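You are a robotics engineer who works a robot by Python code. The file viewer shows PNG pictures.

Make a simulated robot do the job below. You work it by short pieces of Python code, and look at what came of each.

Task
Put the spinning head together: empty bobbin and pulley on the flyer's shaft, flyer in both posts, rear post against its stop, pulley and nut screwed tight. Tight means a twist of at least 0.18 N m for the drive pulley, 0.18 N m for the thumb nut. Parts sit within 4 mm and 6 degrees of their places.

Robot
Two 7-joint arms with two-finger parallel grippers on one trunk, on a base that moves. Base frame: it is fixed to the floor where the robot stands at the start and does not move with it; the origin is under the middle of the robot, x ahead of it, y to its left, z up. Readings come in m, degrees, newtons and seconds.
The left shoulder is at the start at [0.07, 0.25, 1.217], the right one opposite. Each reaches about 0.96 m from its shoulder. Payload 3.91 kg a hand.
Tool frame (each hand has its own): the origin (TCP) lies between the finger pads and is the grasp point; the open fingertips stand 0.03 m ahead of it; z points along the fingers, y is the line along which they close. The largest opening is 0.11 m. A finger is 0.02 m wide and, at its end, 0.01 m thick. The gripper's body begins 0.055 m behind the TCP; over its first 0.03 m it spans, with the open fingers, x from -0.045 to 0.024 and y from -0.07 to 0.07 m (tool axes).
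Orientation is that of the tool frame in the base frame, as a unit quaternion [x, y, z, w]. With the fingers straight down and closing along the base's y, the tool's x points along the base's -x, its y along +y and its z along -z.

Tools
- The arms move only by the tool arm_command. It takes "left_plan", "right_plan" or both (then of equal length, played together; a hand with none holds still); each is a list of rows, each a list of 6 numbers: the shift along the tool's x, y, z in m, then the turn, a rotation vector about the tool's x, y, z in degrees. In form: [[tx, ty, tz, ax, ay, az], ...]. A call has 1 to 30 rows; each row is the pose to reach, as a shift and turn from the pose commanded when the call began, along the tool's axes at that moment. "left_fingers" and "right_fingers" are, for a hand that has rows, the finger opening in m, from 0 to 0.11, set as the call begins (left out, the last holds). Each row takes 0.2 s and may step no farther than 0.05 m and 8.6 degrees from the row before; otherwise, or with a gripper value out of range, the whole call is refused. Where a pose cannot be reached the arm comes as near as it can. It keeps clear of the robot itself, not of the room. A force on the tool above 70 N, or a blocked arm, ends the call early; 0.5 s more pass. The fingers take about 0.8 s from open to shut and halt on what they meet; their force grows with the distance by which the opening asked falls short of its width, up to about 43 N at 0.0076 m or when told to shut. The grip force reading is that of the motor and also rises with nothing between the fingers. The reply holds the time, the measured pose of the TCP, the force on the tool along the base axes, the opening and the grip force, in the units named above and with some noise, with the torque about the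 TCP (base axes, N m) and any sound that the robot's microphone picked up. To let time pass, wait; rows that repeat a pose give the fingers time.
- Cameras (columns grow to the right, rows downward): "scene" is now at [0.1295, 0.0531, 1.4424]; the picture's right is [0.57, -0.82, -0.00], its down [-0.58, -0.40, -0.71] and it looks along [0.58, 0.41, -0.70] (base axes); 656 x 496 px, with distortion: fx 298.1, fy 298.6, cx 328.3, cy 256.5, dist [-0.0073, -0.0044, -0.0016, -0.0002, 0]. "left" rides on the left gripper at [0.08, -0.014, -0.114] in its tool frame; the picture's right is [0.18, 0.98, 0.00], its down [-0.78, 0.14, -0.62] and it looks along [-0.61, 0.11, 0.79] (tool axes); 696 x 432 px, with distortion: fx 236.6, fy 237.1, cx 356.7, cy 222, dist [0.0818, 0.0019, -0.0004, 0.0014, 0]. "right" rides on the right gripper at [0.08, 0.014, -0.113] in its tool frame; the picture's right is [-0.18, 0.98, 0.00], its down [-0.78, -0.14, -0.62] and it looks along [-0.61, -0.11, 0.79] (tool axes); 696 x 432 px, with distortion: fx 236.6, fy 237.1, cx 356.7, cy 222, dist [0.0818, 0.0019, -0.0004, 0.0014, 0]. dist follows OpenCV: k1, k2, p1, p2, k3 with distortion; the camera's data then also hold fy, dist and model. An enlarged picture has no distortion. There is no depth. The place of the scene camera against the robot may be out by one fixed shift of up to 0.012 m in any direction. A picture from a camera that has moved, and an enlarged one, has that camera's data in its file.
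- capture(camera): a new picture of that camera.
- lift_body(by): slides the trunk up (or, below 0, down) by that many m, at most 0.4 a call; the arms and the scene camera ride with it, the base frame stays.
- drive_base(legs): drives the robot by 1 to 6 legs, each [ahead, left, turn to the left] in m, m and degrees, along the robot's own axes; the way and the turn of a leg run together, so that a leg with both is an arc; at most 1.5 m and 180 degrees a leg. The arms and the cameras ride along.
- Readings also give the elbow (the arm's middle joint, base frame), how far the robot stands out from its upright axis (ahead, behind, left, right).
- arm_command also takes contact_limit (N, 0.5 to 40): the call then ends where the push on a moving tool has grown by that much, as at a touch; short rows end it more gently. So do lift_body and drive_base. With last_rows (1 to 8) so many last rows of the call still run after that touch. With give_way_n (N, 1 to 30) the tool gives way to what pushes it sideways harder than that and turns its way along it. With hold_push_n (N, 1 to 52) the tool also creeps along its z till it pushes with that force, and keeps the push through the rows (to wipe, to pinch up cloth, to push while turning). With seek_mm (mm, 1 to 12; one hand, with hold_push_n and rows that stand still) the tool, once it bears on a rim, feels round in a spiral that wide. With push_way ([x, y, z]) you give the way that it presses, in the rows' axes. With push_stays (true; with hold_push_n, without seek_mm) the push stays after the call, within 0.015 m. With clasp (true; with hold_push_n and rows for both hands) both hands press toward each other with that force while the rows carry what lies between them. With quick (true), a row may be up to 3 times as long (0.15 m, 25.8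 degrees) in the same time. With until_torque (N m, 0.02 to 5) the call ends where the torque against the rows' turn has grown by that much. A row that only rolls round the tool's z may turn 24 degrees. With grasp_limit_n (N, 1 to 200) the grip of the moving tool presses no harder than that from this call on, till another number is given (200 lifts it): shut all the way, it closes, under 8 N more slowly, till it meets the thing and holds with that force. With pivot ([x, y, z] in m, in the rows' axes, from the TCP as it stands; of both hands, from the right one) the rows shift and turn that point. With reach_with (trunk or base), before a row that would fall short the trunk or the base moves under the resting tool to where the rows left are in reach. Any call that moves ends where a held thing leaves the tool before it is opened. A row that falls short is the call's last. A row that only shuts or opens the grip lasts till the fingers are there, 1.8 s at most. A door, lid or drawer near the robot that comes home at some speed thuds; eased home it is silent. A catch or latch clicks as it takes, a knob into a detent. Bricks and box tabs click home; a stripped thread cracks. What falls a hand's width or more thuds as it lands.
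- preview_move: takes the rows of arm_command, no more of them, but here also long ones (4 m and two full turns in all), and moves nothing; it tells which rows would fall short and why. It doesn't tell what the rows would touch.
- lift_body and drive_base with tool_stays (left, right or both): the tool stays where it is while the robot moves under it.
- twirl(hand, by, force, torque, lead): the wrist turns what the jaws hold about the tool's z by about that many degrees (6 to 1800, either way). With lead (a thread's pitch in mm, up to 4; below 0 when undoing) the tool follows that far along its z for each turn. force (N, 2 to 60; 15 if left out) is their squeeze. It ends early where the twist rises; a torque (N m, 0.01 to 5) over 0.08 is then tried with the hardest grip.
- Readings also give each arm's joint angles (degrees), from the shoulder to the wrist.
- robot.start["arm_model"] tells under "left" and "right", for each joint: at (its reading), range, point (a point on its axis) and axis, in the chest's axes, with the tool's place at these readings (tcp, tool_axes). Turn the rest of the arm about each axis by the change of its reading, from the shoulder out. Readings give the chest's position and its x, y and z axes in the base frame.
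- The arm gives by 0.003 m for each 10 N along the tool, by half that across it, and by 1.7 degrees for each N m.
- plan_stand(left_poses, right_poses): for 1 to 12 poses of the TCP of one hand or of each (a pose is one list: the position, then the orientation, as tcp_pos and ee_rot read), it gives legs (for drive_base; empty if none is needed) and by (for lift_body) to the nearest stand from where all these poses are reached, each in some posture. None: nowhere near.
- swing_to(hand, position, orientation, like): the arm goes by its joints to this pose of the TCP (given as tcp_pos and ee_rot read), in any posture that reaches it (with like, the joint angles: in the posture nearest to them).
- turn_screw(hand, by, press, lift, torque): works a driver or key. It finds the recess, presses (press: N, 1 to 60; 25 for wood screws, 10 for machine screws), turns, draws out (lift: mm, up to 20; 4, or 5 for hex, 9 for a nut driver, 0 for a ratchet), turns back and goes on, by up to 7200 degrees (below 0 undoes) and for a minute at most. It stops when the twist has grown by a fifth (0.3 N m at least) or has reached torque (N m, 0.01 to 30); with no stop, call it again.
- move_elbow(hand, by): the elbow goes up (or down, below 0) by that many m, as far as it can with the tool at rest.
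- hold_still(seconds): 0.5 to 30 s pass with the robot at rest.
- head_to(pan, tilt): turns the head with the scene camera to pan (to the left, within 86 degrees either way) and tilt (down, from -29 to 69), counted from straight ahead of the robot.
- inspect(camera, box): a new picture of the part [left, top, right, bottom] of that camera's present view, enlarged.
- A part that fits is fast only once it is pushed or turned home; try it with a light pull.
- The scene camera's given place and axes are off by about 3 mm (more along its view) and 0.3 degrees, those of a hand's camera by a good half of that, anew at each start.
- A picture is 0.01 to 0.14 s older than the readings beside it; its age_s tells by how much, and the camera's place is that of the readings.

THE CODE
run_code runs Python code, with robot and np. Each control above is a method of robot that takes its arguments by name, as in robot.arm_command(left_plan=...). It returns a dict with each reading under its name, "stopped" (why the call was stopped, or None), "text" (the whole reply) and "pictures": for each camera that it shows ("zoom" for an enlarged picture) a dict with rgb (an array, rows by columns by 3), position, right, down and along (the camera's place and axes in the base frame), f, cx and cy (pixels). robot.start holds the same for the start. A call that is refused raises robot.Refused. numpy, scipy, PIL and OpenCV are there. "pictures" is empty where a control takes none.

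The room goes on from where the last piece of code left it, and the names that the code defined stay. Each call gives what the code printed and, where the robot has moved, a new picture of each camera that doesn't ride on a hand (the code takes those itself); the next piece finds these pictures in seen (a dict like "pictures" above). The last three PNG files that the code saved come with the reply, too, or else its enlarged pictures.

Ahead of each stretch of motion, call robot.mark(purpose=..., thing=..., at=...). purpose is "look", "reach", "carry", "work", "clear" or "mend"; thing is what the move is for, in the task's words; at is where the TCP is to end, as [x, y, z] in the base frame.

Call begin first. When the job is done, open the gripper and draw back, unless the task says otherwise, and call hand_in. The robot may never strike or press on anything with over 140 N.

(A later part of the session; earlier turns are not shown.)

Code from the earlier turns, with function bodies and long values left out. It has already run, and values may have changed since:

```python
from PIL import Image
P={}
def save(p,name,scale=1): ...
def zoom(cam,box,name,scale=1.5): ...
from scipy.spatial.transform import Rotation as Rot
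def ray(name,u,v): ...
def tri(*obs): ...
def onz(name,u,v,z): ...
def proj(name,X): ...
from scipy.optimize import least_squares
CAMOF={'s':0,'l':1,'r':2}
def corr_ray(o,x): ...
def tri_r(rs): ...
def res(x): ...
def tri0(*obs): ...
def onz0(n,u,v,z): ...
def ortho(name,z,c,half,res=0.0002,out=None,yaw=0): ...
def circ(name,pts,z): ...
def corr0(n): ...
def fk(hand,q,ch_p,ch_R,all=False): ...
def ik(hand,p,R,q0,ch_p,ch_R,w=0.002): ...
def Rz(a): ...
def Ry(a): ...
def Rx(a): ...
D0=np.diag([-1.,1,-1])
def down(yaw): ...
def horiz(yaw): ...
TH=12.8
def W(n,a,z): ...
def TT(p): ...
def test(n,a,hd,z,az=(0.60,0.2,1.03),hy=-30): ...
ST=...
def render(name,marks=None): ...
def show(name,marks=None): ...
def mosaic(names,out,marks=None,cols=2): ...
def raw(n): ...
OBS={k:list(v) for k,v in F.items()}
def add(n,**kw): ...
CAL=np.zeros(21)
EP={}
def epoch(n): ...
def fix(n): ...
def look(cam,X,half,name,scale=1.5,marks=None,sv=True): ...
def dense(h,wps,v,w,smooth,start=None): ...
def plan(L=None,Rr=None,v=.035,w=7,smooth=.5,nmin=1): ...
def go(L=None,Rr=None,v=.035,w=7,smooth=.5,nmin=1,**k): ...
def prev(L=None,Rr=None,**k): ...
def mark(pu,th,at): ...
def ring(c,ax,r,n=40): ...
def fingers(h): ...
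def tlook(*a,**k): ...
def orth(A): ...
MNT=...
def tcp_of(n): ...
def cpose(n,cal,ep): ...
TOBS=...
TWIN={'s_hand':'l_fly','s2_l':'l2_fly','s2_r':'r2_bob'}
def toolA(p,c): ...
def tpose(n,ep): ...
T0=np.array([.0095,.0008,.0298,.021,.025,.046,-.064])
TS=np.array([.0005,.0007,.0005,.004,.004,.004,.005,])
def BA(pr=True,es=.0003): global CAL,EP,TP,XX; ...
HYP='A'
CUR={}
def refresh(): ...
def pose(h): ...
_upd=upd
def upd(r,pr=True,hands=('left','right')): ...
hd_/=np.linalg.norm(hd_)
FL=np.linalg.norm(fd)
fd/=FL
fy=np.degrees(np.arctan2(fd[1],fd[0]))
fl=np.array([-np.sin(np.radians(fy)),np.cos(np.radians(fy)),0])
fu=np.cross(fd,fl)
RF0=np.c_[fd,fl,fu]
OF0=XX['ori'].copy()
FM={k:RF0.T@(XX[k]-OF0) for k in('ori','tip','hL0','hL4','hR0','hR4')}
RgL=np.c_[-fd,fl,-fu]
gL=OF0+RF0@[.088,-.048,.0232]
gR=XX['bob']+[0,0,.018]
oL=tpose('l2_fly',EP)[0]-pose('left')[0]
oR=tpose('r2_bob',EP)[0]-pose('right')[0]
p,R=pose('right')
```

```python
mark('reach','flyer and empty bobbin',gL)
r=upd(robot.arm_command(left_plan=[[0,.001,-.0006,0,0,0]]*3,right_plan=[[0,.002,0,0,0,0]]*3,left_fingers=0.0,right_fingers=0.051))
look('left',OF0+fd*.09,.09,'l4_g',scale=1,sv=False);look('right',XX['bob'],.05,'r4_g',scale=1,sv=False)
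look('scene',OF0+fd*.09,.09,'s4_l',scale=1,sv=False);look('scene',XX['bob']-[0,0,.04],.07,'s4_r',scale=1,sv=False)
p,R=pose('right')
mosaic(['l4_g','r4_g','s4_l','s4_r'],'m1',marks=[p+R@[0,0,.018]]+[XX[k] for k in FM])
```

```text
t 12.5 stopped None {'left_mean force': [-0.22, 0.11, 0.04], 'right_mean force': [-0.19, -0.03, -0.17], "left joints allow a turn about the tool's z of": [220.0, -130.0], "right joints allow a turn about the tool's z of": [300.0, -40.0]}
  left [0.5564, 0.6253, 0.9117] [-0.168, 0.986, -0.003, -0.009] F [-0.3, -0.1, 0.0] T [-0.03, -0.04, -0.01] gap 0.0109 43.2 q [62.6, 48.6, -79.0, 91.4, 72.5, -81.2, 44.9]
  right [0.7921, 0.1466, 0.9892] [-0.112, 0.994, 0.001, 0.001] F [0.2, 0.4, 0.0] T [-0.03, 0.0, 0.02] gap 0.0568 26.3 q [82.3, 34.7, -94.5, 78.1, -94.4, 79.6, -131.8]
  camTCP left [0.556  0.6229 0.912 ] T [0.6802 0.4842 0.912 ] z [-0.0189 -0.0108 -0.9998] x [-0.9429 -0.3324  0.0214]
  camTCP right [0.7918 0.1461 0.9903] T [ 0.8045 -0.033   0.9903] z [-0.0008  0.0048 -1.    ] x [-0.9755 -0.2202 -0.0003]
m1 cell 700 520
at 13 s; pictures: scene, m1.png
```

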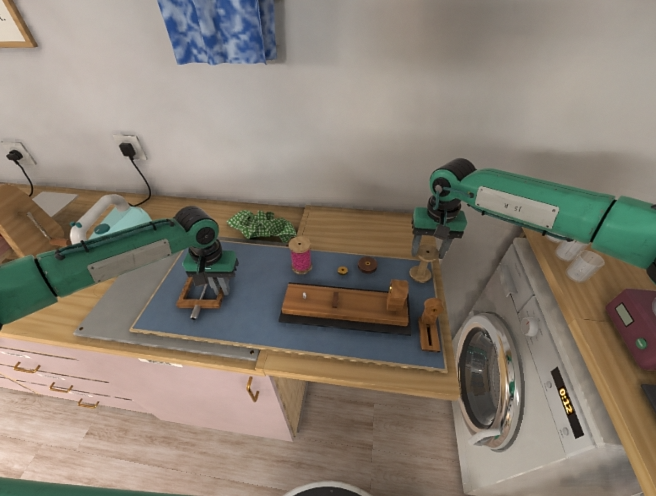

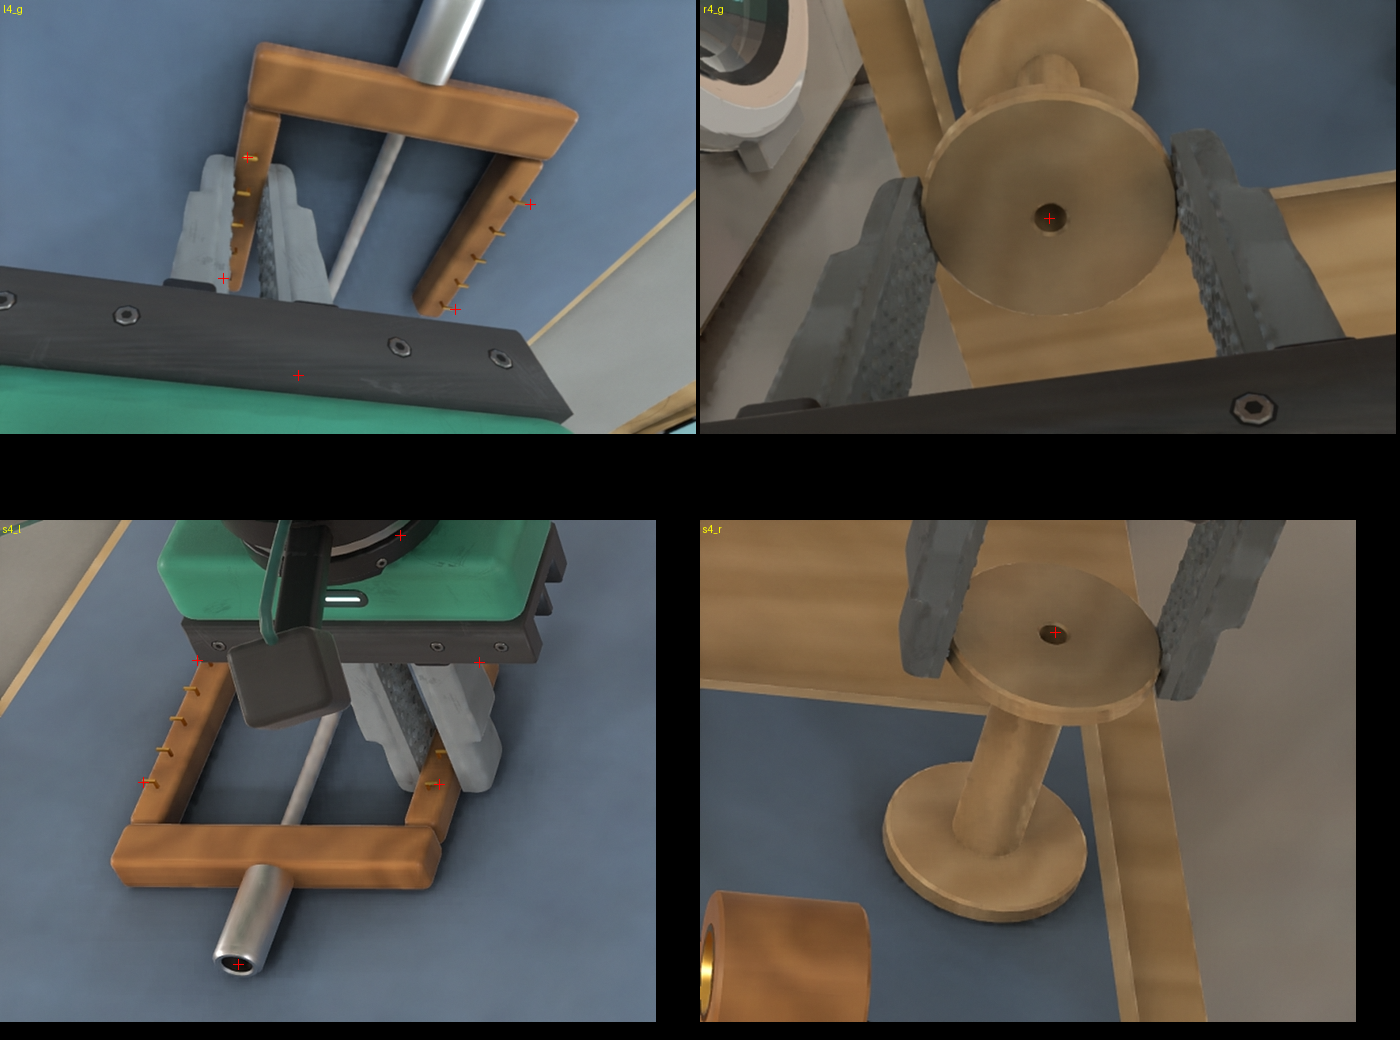

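```python
pL,RL=pose('left');pR,RR=pose('right')
FT={k:RL.T@(XX[k]-pL) for k in FM};print(FT)
AZ=W(.58,.19,1.04);RA=horiz(TH-25);tipA=AZ+RA@FT['tip'];print(TT(tipA))
Lw=[(pL+[0,0,.07],RL),(W(.62,.36,1.07),Rz(10)@Ry(-45)@D0),(AZ,RA)]
Rw=[(pR+[0,0,.15],RR),(tipA+W(.035,-.075,.1085+.03),down(TH+20))]
prev(L=Lw,Rr=Rw)
chp=np.array(ST['chest position']);chR=np.array(ST['chest axes']).T
for h,wp in(('left',Lw),('right',Rw)):
    q=np.array(ST[h+'_joint angles']);A=dense(h,wp,.035,7,.5)
    for a in list(A[::60])+[A[-1]]:
        q,e1,e2=ik(h,a[:3],Rot.from_quat(a[3:]).as_matrix(),q,chp,chR,w=.01);print(h,q.round(0),round(e1,1),TT(fk(h,q,chp,chR,True)[2][3]).round(2))
```

```text
{'ori': array([0.0873, 0.0484, 0.022 ]), 'tip': array([-0.1115,  0.0496,  0.0214]), 'hL0': array([0.0194, 0.101 , 0.0117]), 'hL4': array([-0.0368,  0.1012,  0.0116]), 'hR0': array([ 0.0189, -0.0029,  0.0129]), 'hR4': array([-0.0369, -0.003 ,  0.0124])}
[0.6204 0.2259 1.1515]
rows [17, 17] every row is in reach
left [ 63.  48. -79.  90.  73. -81.  44.] 0.0 [0.39 0.69 1.17]
left [ 67.  50. -78.  94.  76. -85.  46.] 0.0 [0.39 0.7  1.19]
left [ 68.  52. -78. 102.  72. -84.  50.] 0.0 [0.38 0.71 1.2 ]
left [ 68.  54. -77. 112.  63. -80.  57.] 0.0 [0.37 0.72 1.21]
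left [ 67.  55. -77. 121.  52. -78.  64.] 0.0 [0.36 0.72 1.2 ]
left [ 65.  54. -78. 128.  40. -78.  70.] 0.0 [0.36 0.72 1.2 ]
left [ 63.  53. -79. 133.  26. -78.  75.] 0.0 [0.36 0.71 1.18]
left [ 58.  50. -81. 136.  11. -75.  78.] 0.0 [0.37 0.7  1.16]
left [ 53.  47. -84. 135.  -6. -71.  81.] 0.0 [0.37 0.69 1.13]
left [ 49.  44. -86. 133. -22. -67.  83.] 0.0 [0.36 0.67 1.1 ]
left [ 45.  40. -88. 130. -38. -62.  87.] 0.0 [0.36 0.65 1.07]
left [ 43.  38. -89. 127. -47. -60.  90.] 0.0 [0.36 0.64 1.06]
right [  82.   34.  -95.   77.  -94.   79. -132.] 0.0 [ 0.54 -0.29  1.25]
right [  86.   35.  -94.   79.  -92.   84. -132.] 0.0 [ 0.54 -0.29  1.27]
right [  91.   35.  -93.   80.  -89.   88. -132.] 0.0 [ 0.54 -0.3   1.3 ]
right [  95.   35.  -92.   81.  -86.   91. -131.] 0.0 [ 0.54 -0.29  1.32]
right [  98.   34.  -92.   85.  -84.   93. -129.] 0.0 [ 0.55 -0.29  1.34]
right [ 101.   32.  -92.   88.  -81.   94. -127.] 0.0 [ 0.55 -0.27  1.36]
right [ 104.   29.  -91.   91.  -78.   95. -125.] 0.0 [ 0.55 -0.26  1.38]
right [ 107.   25.  -91.   92.  -74.   96. -124.] 0.0 [ 0.56 -0.23  1.4 ]
right [ 110.   21.  -90.   93.  -71.   96. -123.] 0.0 [ 0.56 -0.21  1.43]
right [ 112.   21.  -91.   93.  -69.   96. -123.] 0.0 [ 0.55 -0.2   1.44]
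at 13 s; pictures: scene
```

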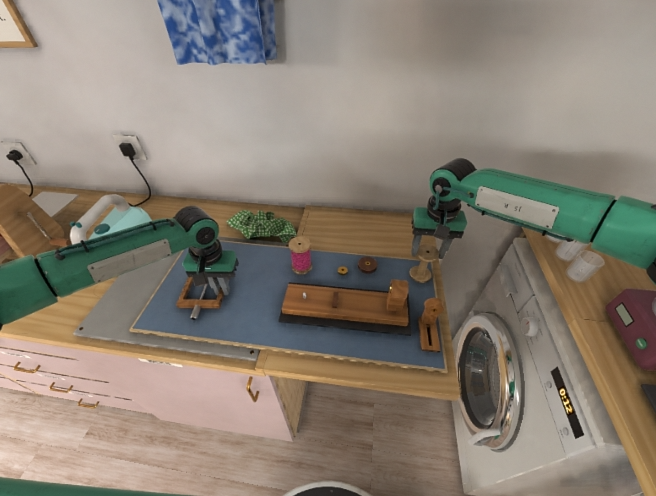

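```python
mark('carry','flyer and empty bobbin',Rw[-1][0])
go(L=Lw,Rr=Rw,v=.03,w=6)
pL,RL=pose('left');pR,RR=pose('right')
fm=[pL+RL@FT[k] for k in FT];tipA=pL+RL@FT['tip'];bb=pR+RR@[0,0,.1085]
mk=fm+[np.array(fm[:2]),ring(bb,RR[:,2],.029),ring(pR+RR@[0,0,.0185],RR[:,2],.029)]
look('scene',tipA-[0,0,.05],.09,'s5_f',marks=mk)
look('right',tipA-[0,0,.04],.07,'r5_f',marks=mk)
look('left',pL+RL@[0.01,.048,.022],.06,'l5_f',scale=1,sv=False);look('scene',bb+[0,0,.045],.06,'s5_b',scale=1,sv=False);look('right',bb+[0,0,.06],.06,'r5_b',scale=1,sv=False);look('scene',tipA-[0,0,.04],.012,'s5_t',scale=1,sv=False)
mosaic(['l5_f','s5_b','r5_b','s5_t'],'m1',marks=mk[:6]+mk[7:])
```

```text
t 14.2 stopped stopped in row 7 (left hand): the held thing left the tool; the commanded pose is now the measured one {"left joints allow a turn about the tool's z of": [240.0, -150.0], "right joints allow a turn about the tool's z of": [300.0, -40.0], 'stopped in row 7 (left hand)': 'the held thing left the tool; the commanded pose is now the measured one'}
  left [0.5423, 0.5608, 1.0228] [-0.131, 0.976, 0.018, 0.174] F [-0.2, 0.1, 0.4] T [-0.02, -0.01, 0.0] gap 0.0 29.6 q [67.4, 54.4, -77.6, 116.2, 58.3, -79.3, 60.4]
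  right [0.7871, 0.1474, 1.1284] [-0.116, 0.993, 0.002, 0.001] F [0.4, -0.6, 0.4] T [-0.02, 0.01, 0.0] gap 0.0568 25.7 q [92.1, 36.2, -90.0, 81.6, -88.6, 91.1, -130.8]
  camTCP left [0.5421 0.5614 1.0231] T [0.653  0.4273 1.0231] z [ 0.3338  0.0809 -0.9392] x [-0.905  -0.2514 -0.3433]
  camTCP right [0.7863 0.1459 1.1289] T [ 0.7991 -0.0319  1.1289] z [-0.0004  0.0034 -1.    ] x [-0.9738 -0.2273 -0.0004]
Traceback (most recent call last):
  File "code23", line 8, in <module>
    look('right',tipA-[0,0,.04],.07,'r5_f',marks=mk)
    ~~~~^^^^^^^^^^^^^^^^^^^^^^^^^^^^^^^^^^^^^^^^^^^^
  File "code12", line 55, in look
    RAW.pop(name,None);_look(cam,X,half,name,scale,sv=False);fix(name)
                       ~~~~~^^^^^^^^^^^^^^^^^^^^^^^^^^^^^^^^
  File "code10", line 9, in look
    p=robot.inspect(camera=cam,box=box)['pictures']['zoom'];p['scale']=scale;p['cam']=cam;p['st']=dict(ST);P[name]=p
      ~~~~~~~~~~~~~^^^^^^^^^^^^^^^^^^^^
Refused: 1677 is not a number from 0 to 696
at 14 s; pictures: scene, s5_f.png
```

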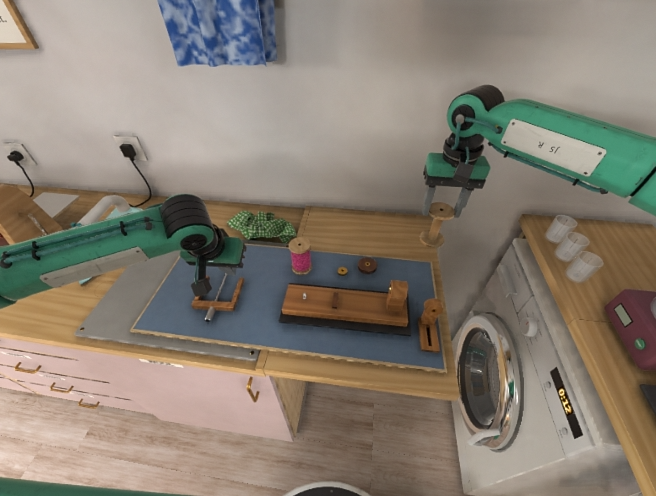

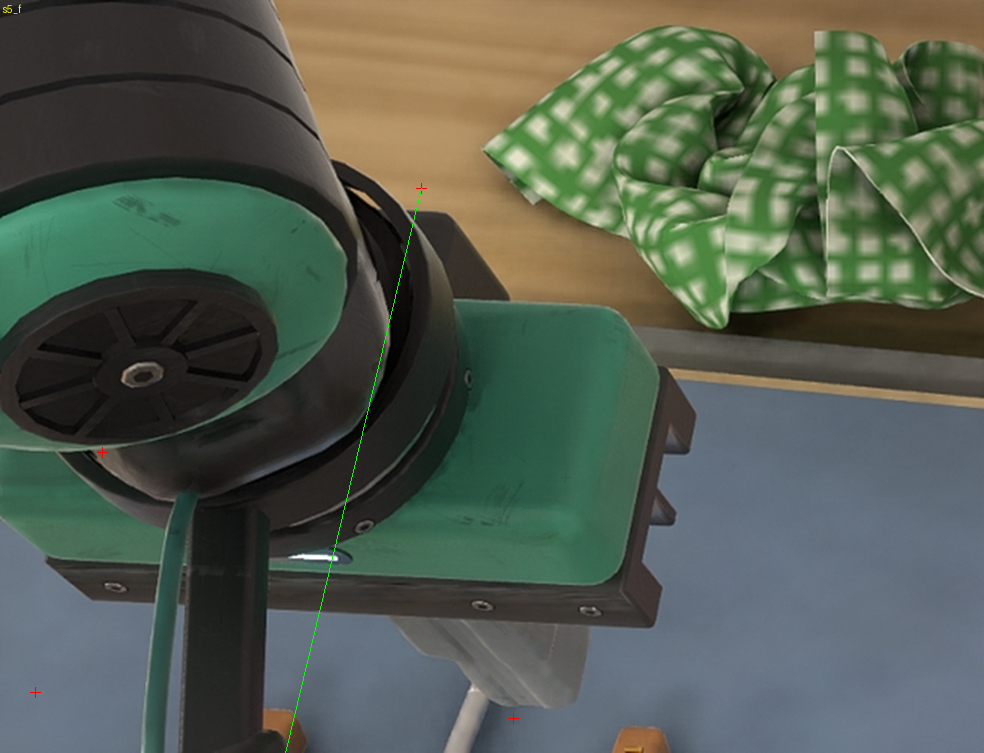

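```python
print(ST['text'])
c=OF0+fd*.09+[0.01,-.035,0]
look('scene',c,.10,'s5_f')
tlook('left',c,.12,'l5_f')
p=robot.capture(camera='left')['pictures']['left'];save(p,'lfull',1.5)
```

```text
time: 14.2
left_tcp_pos: [0.5423, 0.5608, 1.0228]
left_ee_rot: [-0.131, 0.976, 0.018, 0.174]
left_wrist_force: [-0.2, 0.1, 0.4]
left_torque: [-0.02, -0.01, 0.0]
left_finger_gap: 0.0
left_gripper_force: 29.6
left_joint angles: [67.4, 54.4, -77.6, 116.2, 58.3, -79.3, 60.4]
left_elbow: [0.1945, 0.7902, 1.2063]
right_tcp_pos: [0.7871, 0.1474, 1.1284]
right_ee_rot: [-0.116, 0.993, 0.002, 0.001]
right_wrist_force: [0.4, -0.6, 0.4]
right_torque: [-0.02, 0.01, 0.0]
right_finger_gap: 0.0568
right_gripper_force: 25.7
right_joint angles: [92.1, 36.2, -90.0, 81.6, -88.6, 91.1, -130.8]
right_elbow: [0.5935, -0.1735, 1.312]
left joints allow a turn about the tool's z of: [240.0, -150.0]
right joints allow a turn about the tool's z of: [300.0, -40.0]
trunk travel left (down, up): [-0.734, 0.206]
robot x, y, heading: [0.0698, 0.1582, 17.0]
stands out: [0.738, 0.29, 0.64, 0.543]
chest position: [0.0724, 0.1598, 1.2982]
chest axes: [[0.9566, 0.2915, -0.0035], [-0.2915, 0.9566, -0.0003], [0.0033, 0.0013, 1.0]]
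head pan, tilt: [3.1, 45.9]
stopped in row 7 (left hand): the held thing left the tool; the commanded pose is now the measured one
at 14 s; pictures: s5_f.png, l5_f.png, lfull.png
```

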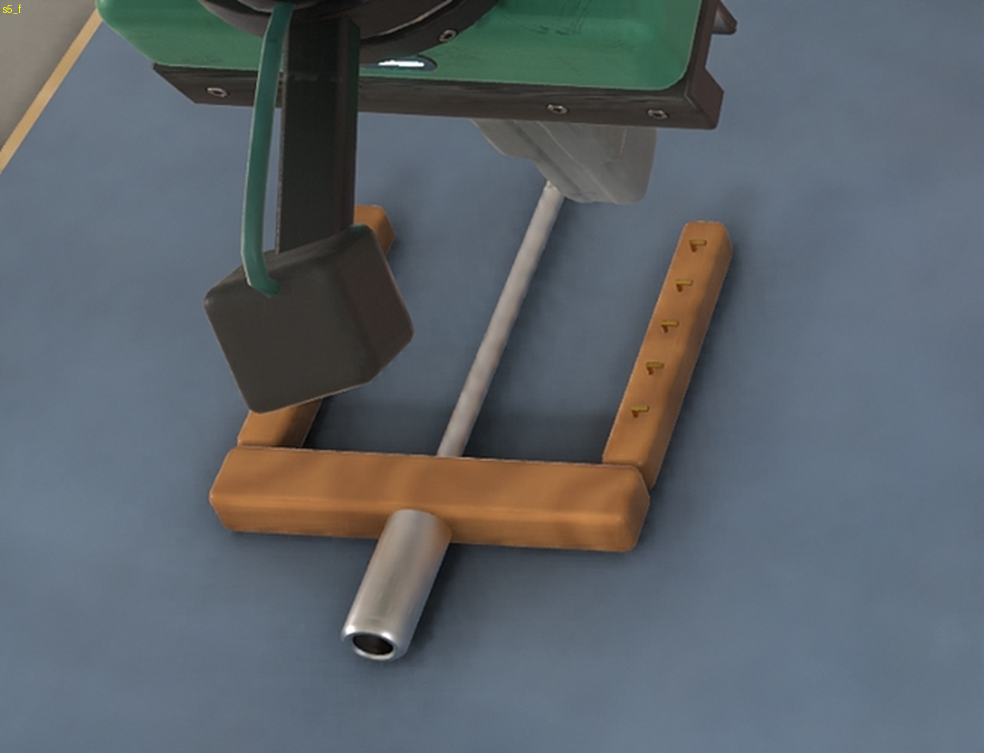

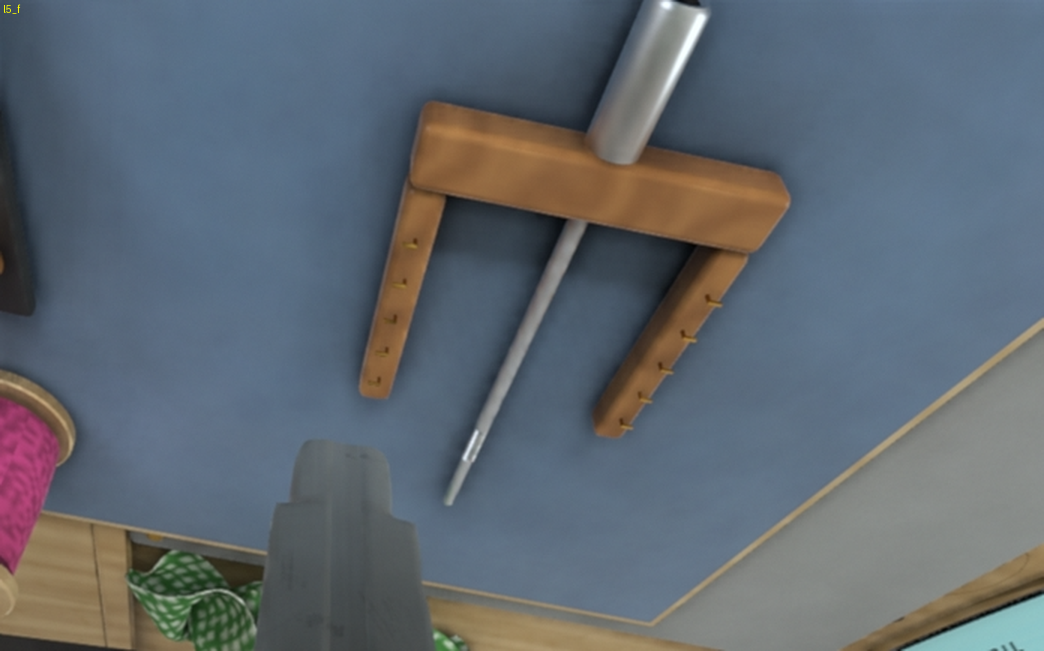

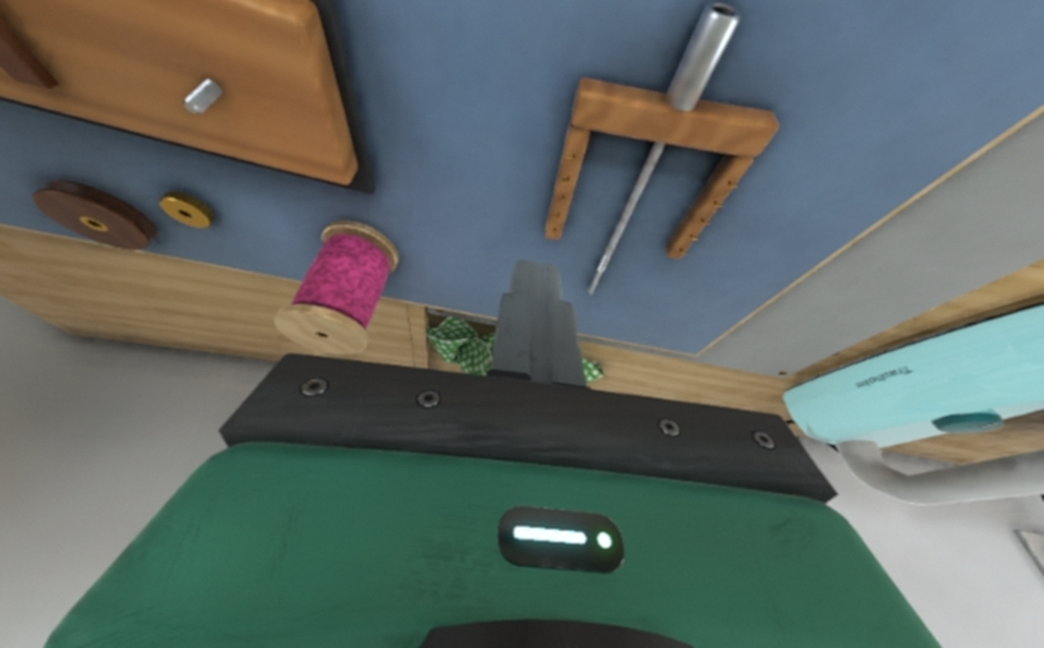

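```python
OFold,RFold=OF0.copy(),RF0.copy()
o2=tri(('s5_f',373,643),('l5_f',677,0));print(o2,onz('s5_f',373,643,OF0[2]))
t2=onz('l5_f',448,503,XX['tip'][2]);h0=tri(('s5_f',649,410),('l5_f',403,244));h4=tri(('s5_f',707,243),('l5_f',367,383));print(t2,h0,h4)
o2=onz('s5_f',373,643,OF0[2]);d=t2-o2;print(np.linalg.norm(d),np.degrees(np.arctan2(d[1],d[0])),fy)
print('shift of grip pt',TT(o2+d*.088/.199-(OF0+fd*.088)))
ims=[]
for n,z in(('l1_fly',.894),('l2_fly',.8945)):
    ims.append(ortho(n,z,(OF0+fd*.1)[:2],.11,res=.00025,yaw=fy)[:,140:740])
Image.fromarray(np.hstack(ims)).save('o.png')
look('left',XX['stud'],.02,'l5_stud',scale=1,sv=False);look('left',XX['nut'],.025,'l5_nut',scale=1,sv=False);look('left',XX['pul'],.03,'l5_pul',scale=1,sv=False);look('left',o2,.02,'l5_ori',scale=1,sv=False)
mosaic(['l5_stud','l5_nut','l5_pul','l5_ori'],'m1',marks=list(XX.values())+[o2])
```

```text
(array([0.4672, 0.6066, 0.8901]), array([0.5989, 0.5989])) [0.4662 0.6062 0.8916]
[0.6572 0.6624 0.888 ] (array([0.5458, 0.5756, 0.8999]), array([0.2382, 0.2382])) (array([0.5977, 0.5896, 0.9025]), array([0.1756, 0.1756]))
0.199081796398958 16.40424112327677 19.75686761551814
shift of grip pt [ 0.0019 -0.0394  0.    ]
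m1 cell 700 440
at 14 s; pictures: o.png, m1.png
```

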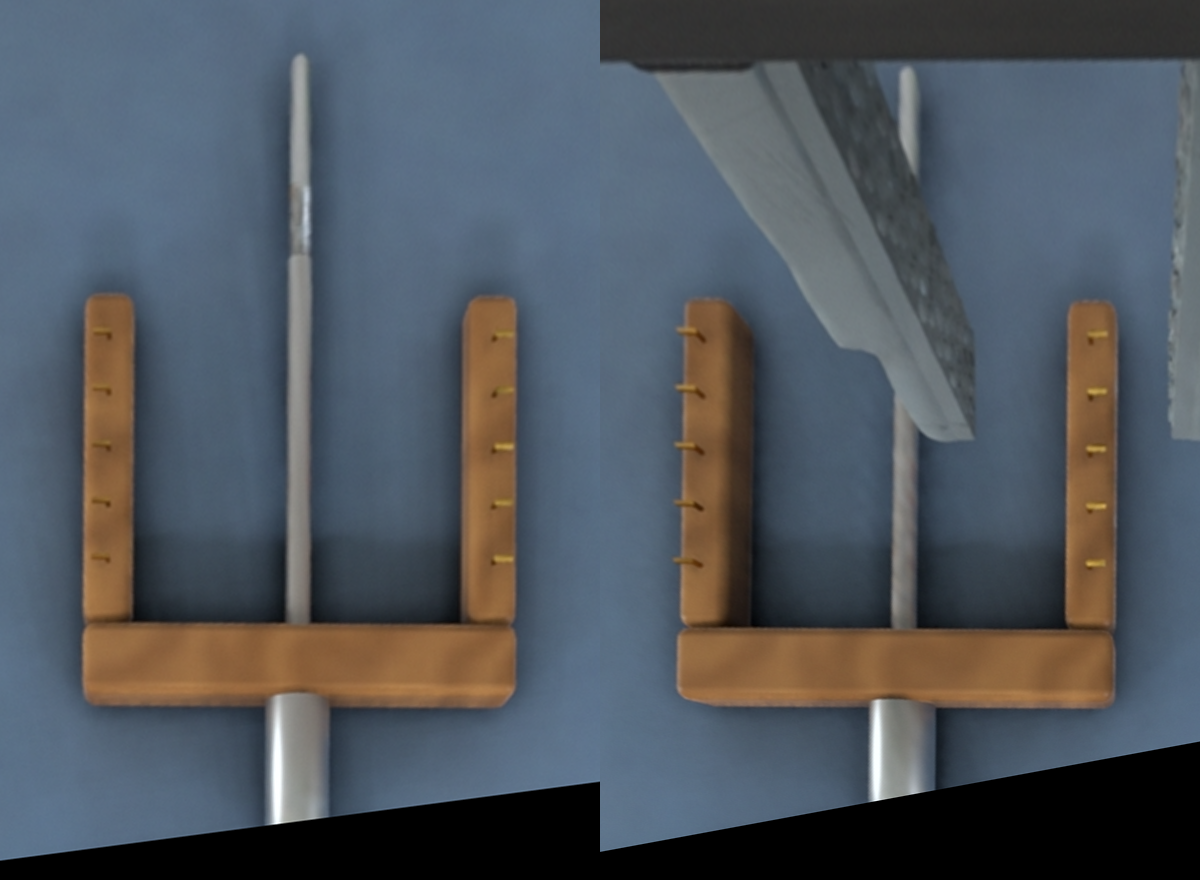

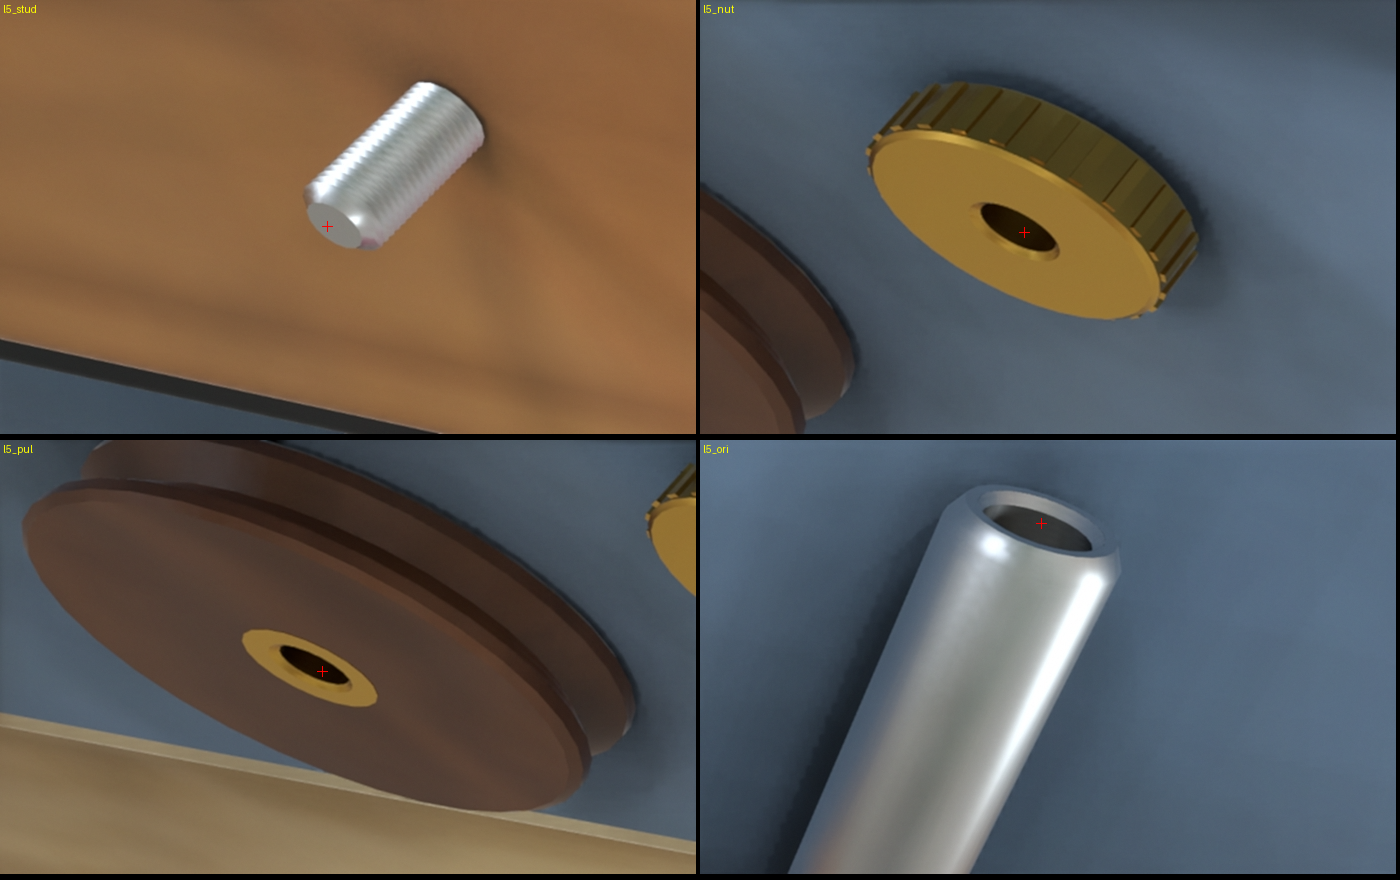

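```python
add('l5_stud',stud=(334,225));add('l5_nut',nut=(315,230));add('l5_pul',pul=(310,228))
add('l5_ori',h_ori=(339,81));add('s5_f',h_ori=(373,643),h_R0=(649,410),h_R4=(707,243));add('l5_f',h_R0=(403,244),h_R4=(367,383))
BA(False,.0007)
for k in('stud','nut','pul','h_ori','h_R0','h_R4','ori','hR0','mat'):print(k,XX[k],tri(*OBS[k])[1].round(1))
o2=onz('l5_ori',339,81,XX['ori'][2]);t2=onz('l5_f',448,503,XX['tip'][2]);print(o2,onz('s5_f',373,643,XX['ori'][2]),t2)
fd=t2-o2;fd/=np.linalg.norm(fd);fy=np.degrees(np.arctan2(fd[1],fd[0]));fl=np.array([-np.sin(np.radians(fy)),np.cos(np.radians(fy)),0]);fu=np.cross(fd,fl)
RF0=np.c_[fd,fl,fu];OF0=o2;print(fy)
RgL=np.c_[-fd,fl,-fu]
def spanpose(latA,zA,roll,s_=.068):
    # finger A (tool -y) tip at flyer lateral latA, height zA over the flyer's axis
    R=RgL@Rx(-roll);a=OF0+RF0@[s_,latA,zA];return a-R@[0,-.055,.03],R
p,R=spanpose(-.057,.018,5);print(p,p+R@[0,-.055,.03],p+R@[0,.055,.03])
mark('mend','flyer',spanpose(-.055,-.007,0)[0])
go(L=[(p+[0,0,.03],R),(p,R)],left_fingers=.11,v=.025,w=6)
def fbox(O,R,lat):return np.array([O+R@[s_,lat+dy,.006] for s_,dy in[(.053,-.006),(.135,-.006),(.135,.006),(.053,.006)]])
mk=[fbox(OF0,RF0,.048),fbox(OF0,RF0,-.048),OF0]
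look('left',OF0+fd*.06,.075,'l6_f',marks=mk);look('scene',OF0+fd*.06,.075,'s6_f',marks=mk)
```

```text
A cost 46.1 [ 2.5  2.7 -0.2 -0.8 -1.9  2.5 -0.2 -0.7  0.5  1.8  3.2  2.  -0.2  0.9
  2.1  1.6  2.2 -2.  -0.4 -1.4 -6.6] [ 0.0098  0.0009  0.0296  0.0234  0.0253  0.0461 -0.0643]
stud [0.5926 0.4054 0.9322] [0.3 0.2 0.6 0.4 0.4]
nut [0.7269 0.3505 0.8929] [0.1 0.2 0.1 0.1 0.1 0.2 0.1]
pul [0.7707 0.2911 0.8963] [0.1 0.  0.2 0.1 0.2 0.2 0.1 0.1]
h_ori [0.466  0.6055 0.8931] [0. 0.]
h_R0 [0.5462 0.5761 0.8995] [0. 0.]
h_R4 [0.5988 0.5905 0.9013] [0. 0.]
ori [0.4572 0.6392 0.8917] [0.2 0.2 0.  0.1]
hR0 [0.5389 0.6137 0.8995] [0.1 0.2 0.3 0.1 0.1 0.3]
mat [0.5423 0.0576 0.8817] [0.1 0.1]
[0.4662 0.6061 0.8917] [0.4666 0.6065 0.8917] [0.657  0.6628 0.8879]
16.543235618645173
[0.5337 0.6211 0.9431] [0.5479 0.5709 0.9084] [0.5169 0.676  0.918 ]
t 16.4 stopped None {"left joints allow a turn about the tool's z of": [220.0, -130.0]}
  left [0.5341, 0.6201, 0.9431] [-0.145, 0.988, 0.041, -0.015] F [0.3, -0.5, -0.8] T [-0.02, -0.03, 0.01] gap 0.1096 0.0 q [65.1, 50.5, -80.4, 98.0, 70.3, -86.7, 47.4]
  right [0.7874, 0.1478, 1.1282] [-0.115, 0.993, 0.002, 0.0] F [0.7, -0.6, 0.1] T [-0.01, 0.0, 0.02] gap 0.0568 26.2 q [92.1, 36.2, -89.9, 81.7, -88.6, 91.2, -130.8]
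  camTCP left [0.5329 0.6188 0.9426] T [0.6568 0.4853 0.9426] z [-0.0435  0.0758 -0.9962] x [-0.9571 -0.2889  0.0199]
  camTCP right [0.7866 0.1463 1.1288] T [ 0.7995 -0.0316  1.1288] z [-0.0017  0.003  -1.    ] x [-0.9739 -0.2269  0.0009]
at 16 s; pictures: scene, l6_f.png, s6_f.png
```

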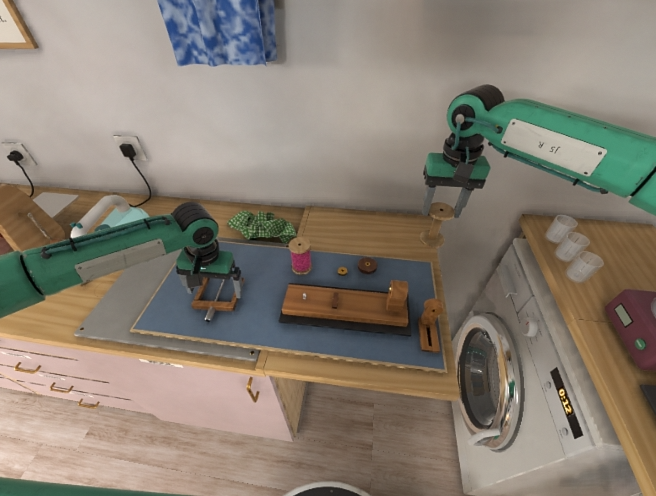

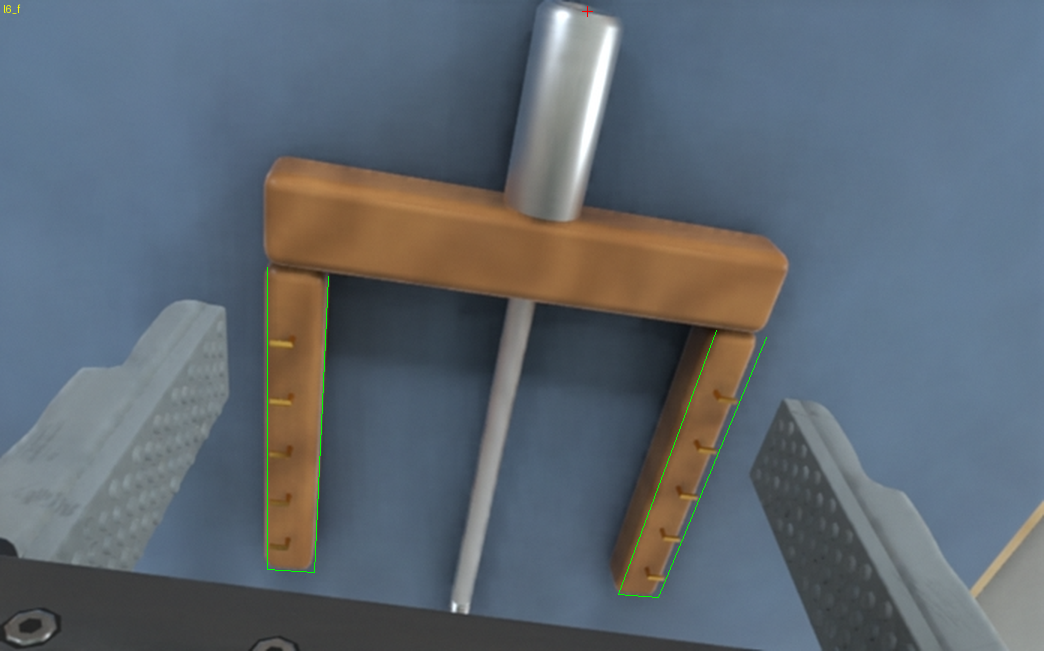

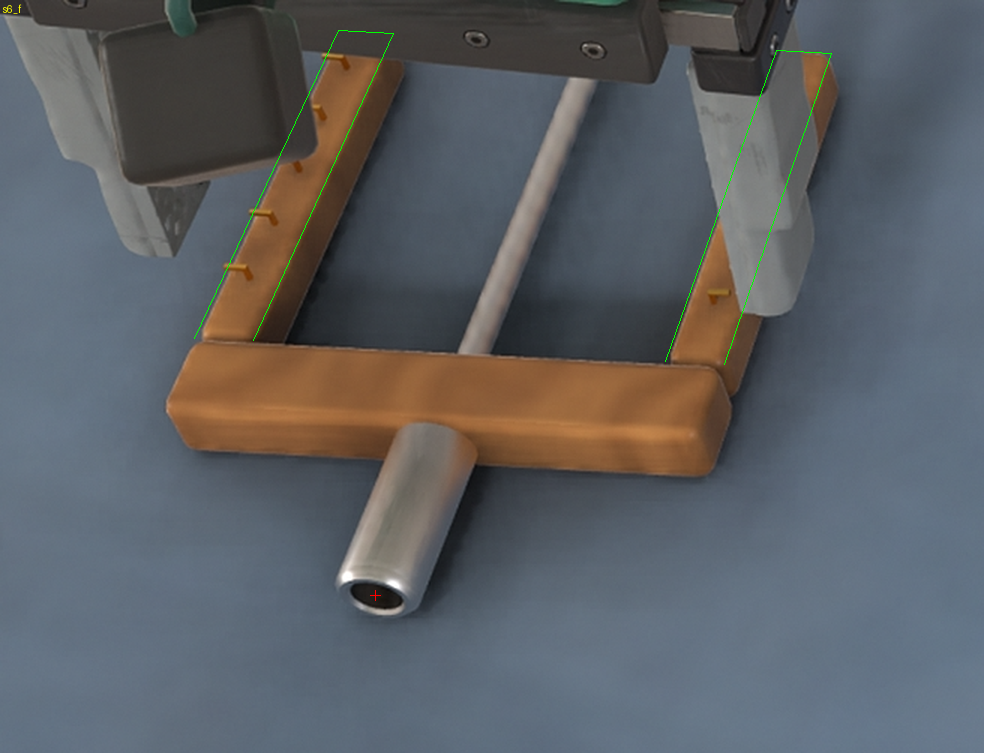

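```python
def rows_of(h,ps):
    p,R=pose(h)
    return [[float(x) for x in np.r_[R.T@(np.array(a)-p),Rot.from_matrix(R.T@(R if b is None else b)).as_rotvec(degrees=True)]] for a,b in ps]
ps=[spanpose(-.058,.009,5),spanpose(-.0575,.001,5),spanpose(-.052,0,5),spanpose(-.052,-.002,2.5),spanpose(-.0526,-.007,0)]
mark('mend','flyer',ps[-1][0])
upd(robot.arm_command(left_plan=rows_of('left',ps),contact_limit=5),hands=['left']);print(ps[-1][0])
look('left',OF0+fd*.06,.075,'l7_f');look('scene',OF0+fd*.06,.075,'s7_f')
```

```text
t 18.1 stopped None {"left joints allow a turn about the tool's z of": [210.0, -130.0]}
  left [0.5333, 0.6299, 0.915] [-0.14, 0.99, -0.001, -0.009] F [0.4, -1.2, -0.3] T [-0.04, 0.01, -0.01] gap 0.1096 0.2 q [62.9, 51.8, -80.7, 95.2, 72.6, -80.0, 42.8]
  camTCP left [0.5334 0.6299 0.9128] T [0.6597 0.496  0.9128] z [-0.0179 -0.0017 -0.9998] x [-0.9602 -0.2789  0.0177]
[0.5311 0.6279 0.9134]
at 18 s; pictures: scene, l7_f.png, s7_f.png
```

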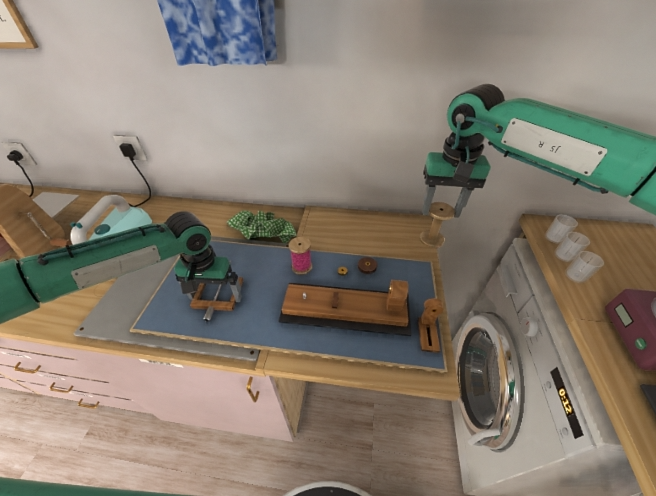

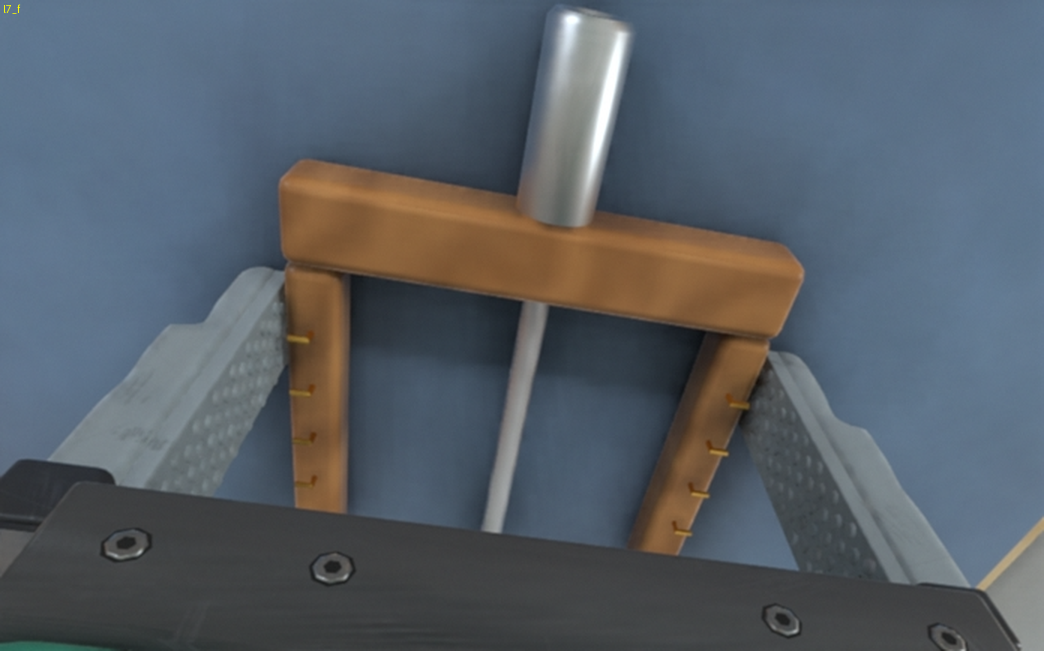

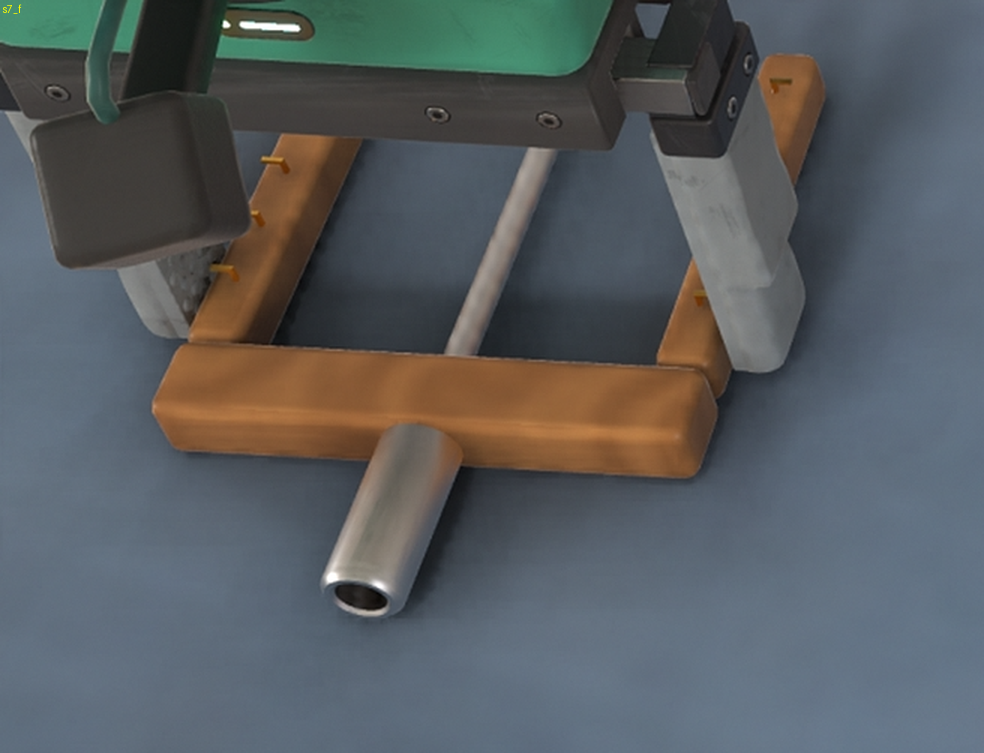

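```python
CMD={'left':(ps[-1][0]+[.001,.0017,.0002],ps[-1][1].copy()),'right':(np.array([0.7871,0.1474,1.1284]),pose('right')[1])}
LOG=[]
def cmd(**kw):
    r=robot.arm_command(**kw);hs=[h for h in('left','right') if h+'_plan' in kw];upd(r,hands=('left','right'))
    for h in('left','right'):
        if r['stopped'] or 'hold_push_n' in kw or 'give_way_n' in kw:
            if h in hs:CMD[h]=pose(h)
        elif h in hs:
            p,R=CMD[h];a=np.array(kw[h+'_plan'][-1]);CMD[h]=(p+R@a[:3],R@Rot.from_rotvec(a[3:],degrees=True).as_matrix())
        e=(pose(h)[0]-CMD[h][0])*1000;e2=(np.array(ST[h+'_tcp_pos'])-CMD[h][0])*1000;er=Rot.from_matrix(pose(h)[1]@CMD[h][1].T).as_rotvec(degrees=True)
        LOG.append((h,e,e2,er));print('  err',h,'cam',e.round(1),'tcp',e2.round(1),er.round(2))
    return r
mark('mend','flyer',pose('left')[0]+[0,0,.03])
cmd(left_plan=[[0,0,0,0,0,0]],left_fingers=0.0)
look('left',OF0+fd*.06,.075,'l8_f',scale=1,sv=False);look('scene',OF0+fd*.06,.075,'s8_f',scale=1,sv=False)
cmd(left_plan=[[0,0,-.008,0,0,0],[0,0,-.022,0,0,0],[0,0,-.03,0,0,0]])
look('left',OF0+fd*.06+[0,0,.03],.075,'l9_f',scale=1,sv=False);look('scene',OF0+fd*.06+[0,0,.03],.075,'s9_f',scale=1,sv=False)
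mosaic(['l8_f','s8_f','l9_f','s9_f'],'m1')
```

```text
t 19.0 stopped None {'left_mean force': [0.26, -0.13, 0.38], 'right_mean force': [-0.42, -0.04, -0.58], "left joints allow a turn about the tool's z of": [210.0, -130.0]}
  left [0.5333, 0.6303, 0.915] [-0.14, 0.99, -0.001, -0.009] F [-0.4, -0.5, 0.5] T [-0.05, -0.07, 0.02] gap 0.1069 43.4 q [62.9, 51.8, -80.7, 95.1, 72.7, -80.0, 42.6]
  right [0.7874, 0.1478, 1.1282] [-0.115, 0.993, 0.002, 0.0] F [0.7, -0.5, -0.9] T [-0.01, -0.03, 0.01] gap 0.0568 26.5 q [92.2, 36.2, -89.9, 81.7, -88.5, 91.2, -130.8]
  camTCP left [0.5332 0.6291 0.9139] T [0.6593 0.4953 0.9139] z [-0.0186 -0.0041 -0.9998] x [-0.9609 -0.2762  0.019 ]
  camTCP right [0.7866 0.1463 1.1288] T [ 0.7995 -0.0316  1.1288] z [-0.0017  0.0031 -1.    ] x [-0.9739 -0.2271  0.001 ]
  err left cam [ 1.1 -0.5  0.3] tcp [1.2 0.7 1.4] [ 0.06  0.03 -0.51]
  err right cam [-0.5 -1.1  0.4] tcp [ 0.3  0.4 -0.2] [0.01 0.01 0.01]
t 20.1 stopped None {"left joints allow a turn about the tool's z of": [210.0, -130.0]}
  left [0.5345, 0.6286, 0.9442] [-0.14, 0.99, -0.002, -0.009] F [1.2, 0.1, -0.8] T [-0.01, -0.01, -0.02] gap 0.1069 43.1 q [64.7, 52.6, -79.3, 97.1, 74.3, -83.1, 43.2]
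  right [0.7862, 0.1474, 1.1276] [-0.115, 0.993, 0.002, 0.0] F [0.9, 0.3, -0.5] T [0.01, 0.01, -0.04] gap 0.0568 26.0 q [92.2, 36.2, -89.9, 81.7, -88.5, 91.2, -130.8]
  camTCP left [0.5341 0.63   0.9444] T [0.6604 0.4961 0.9444] z [-0.0195 -0.0032 -0.9998] x [-0.9607 -0.2768  0.0196]
  camTCP right [0.7867 0.1478 1.1287] T [ 0.7999 -0.0302  1.1287] z [-0.0029  0.0039 -1.    ] x [-0.9733 -0.2296  0.0019]
  err left cam [1.4 0.3 0.8] tcp [ 1.8 -1.2  0.6] [ 0.11  0.08 -0.47]
  err right cam [-0.4  0.4  0.3] tcp [-0.9  0.  -0.8] [0.05 0.08 0.16]
m1 cell 700 520
at 20 s; pictures: scene, m1.png
```

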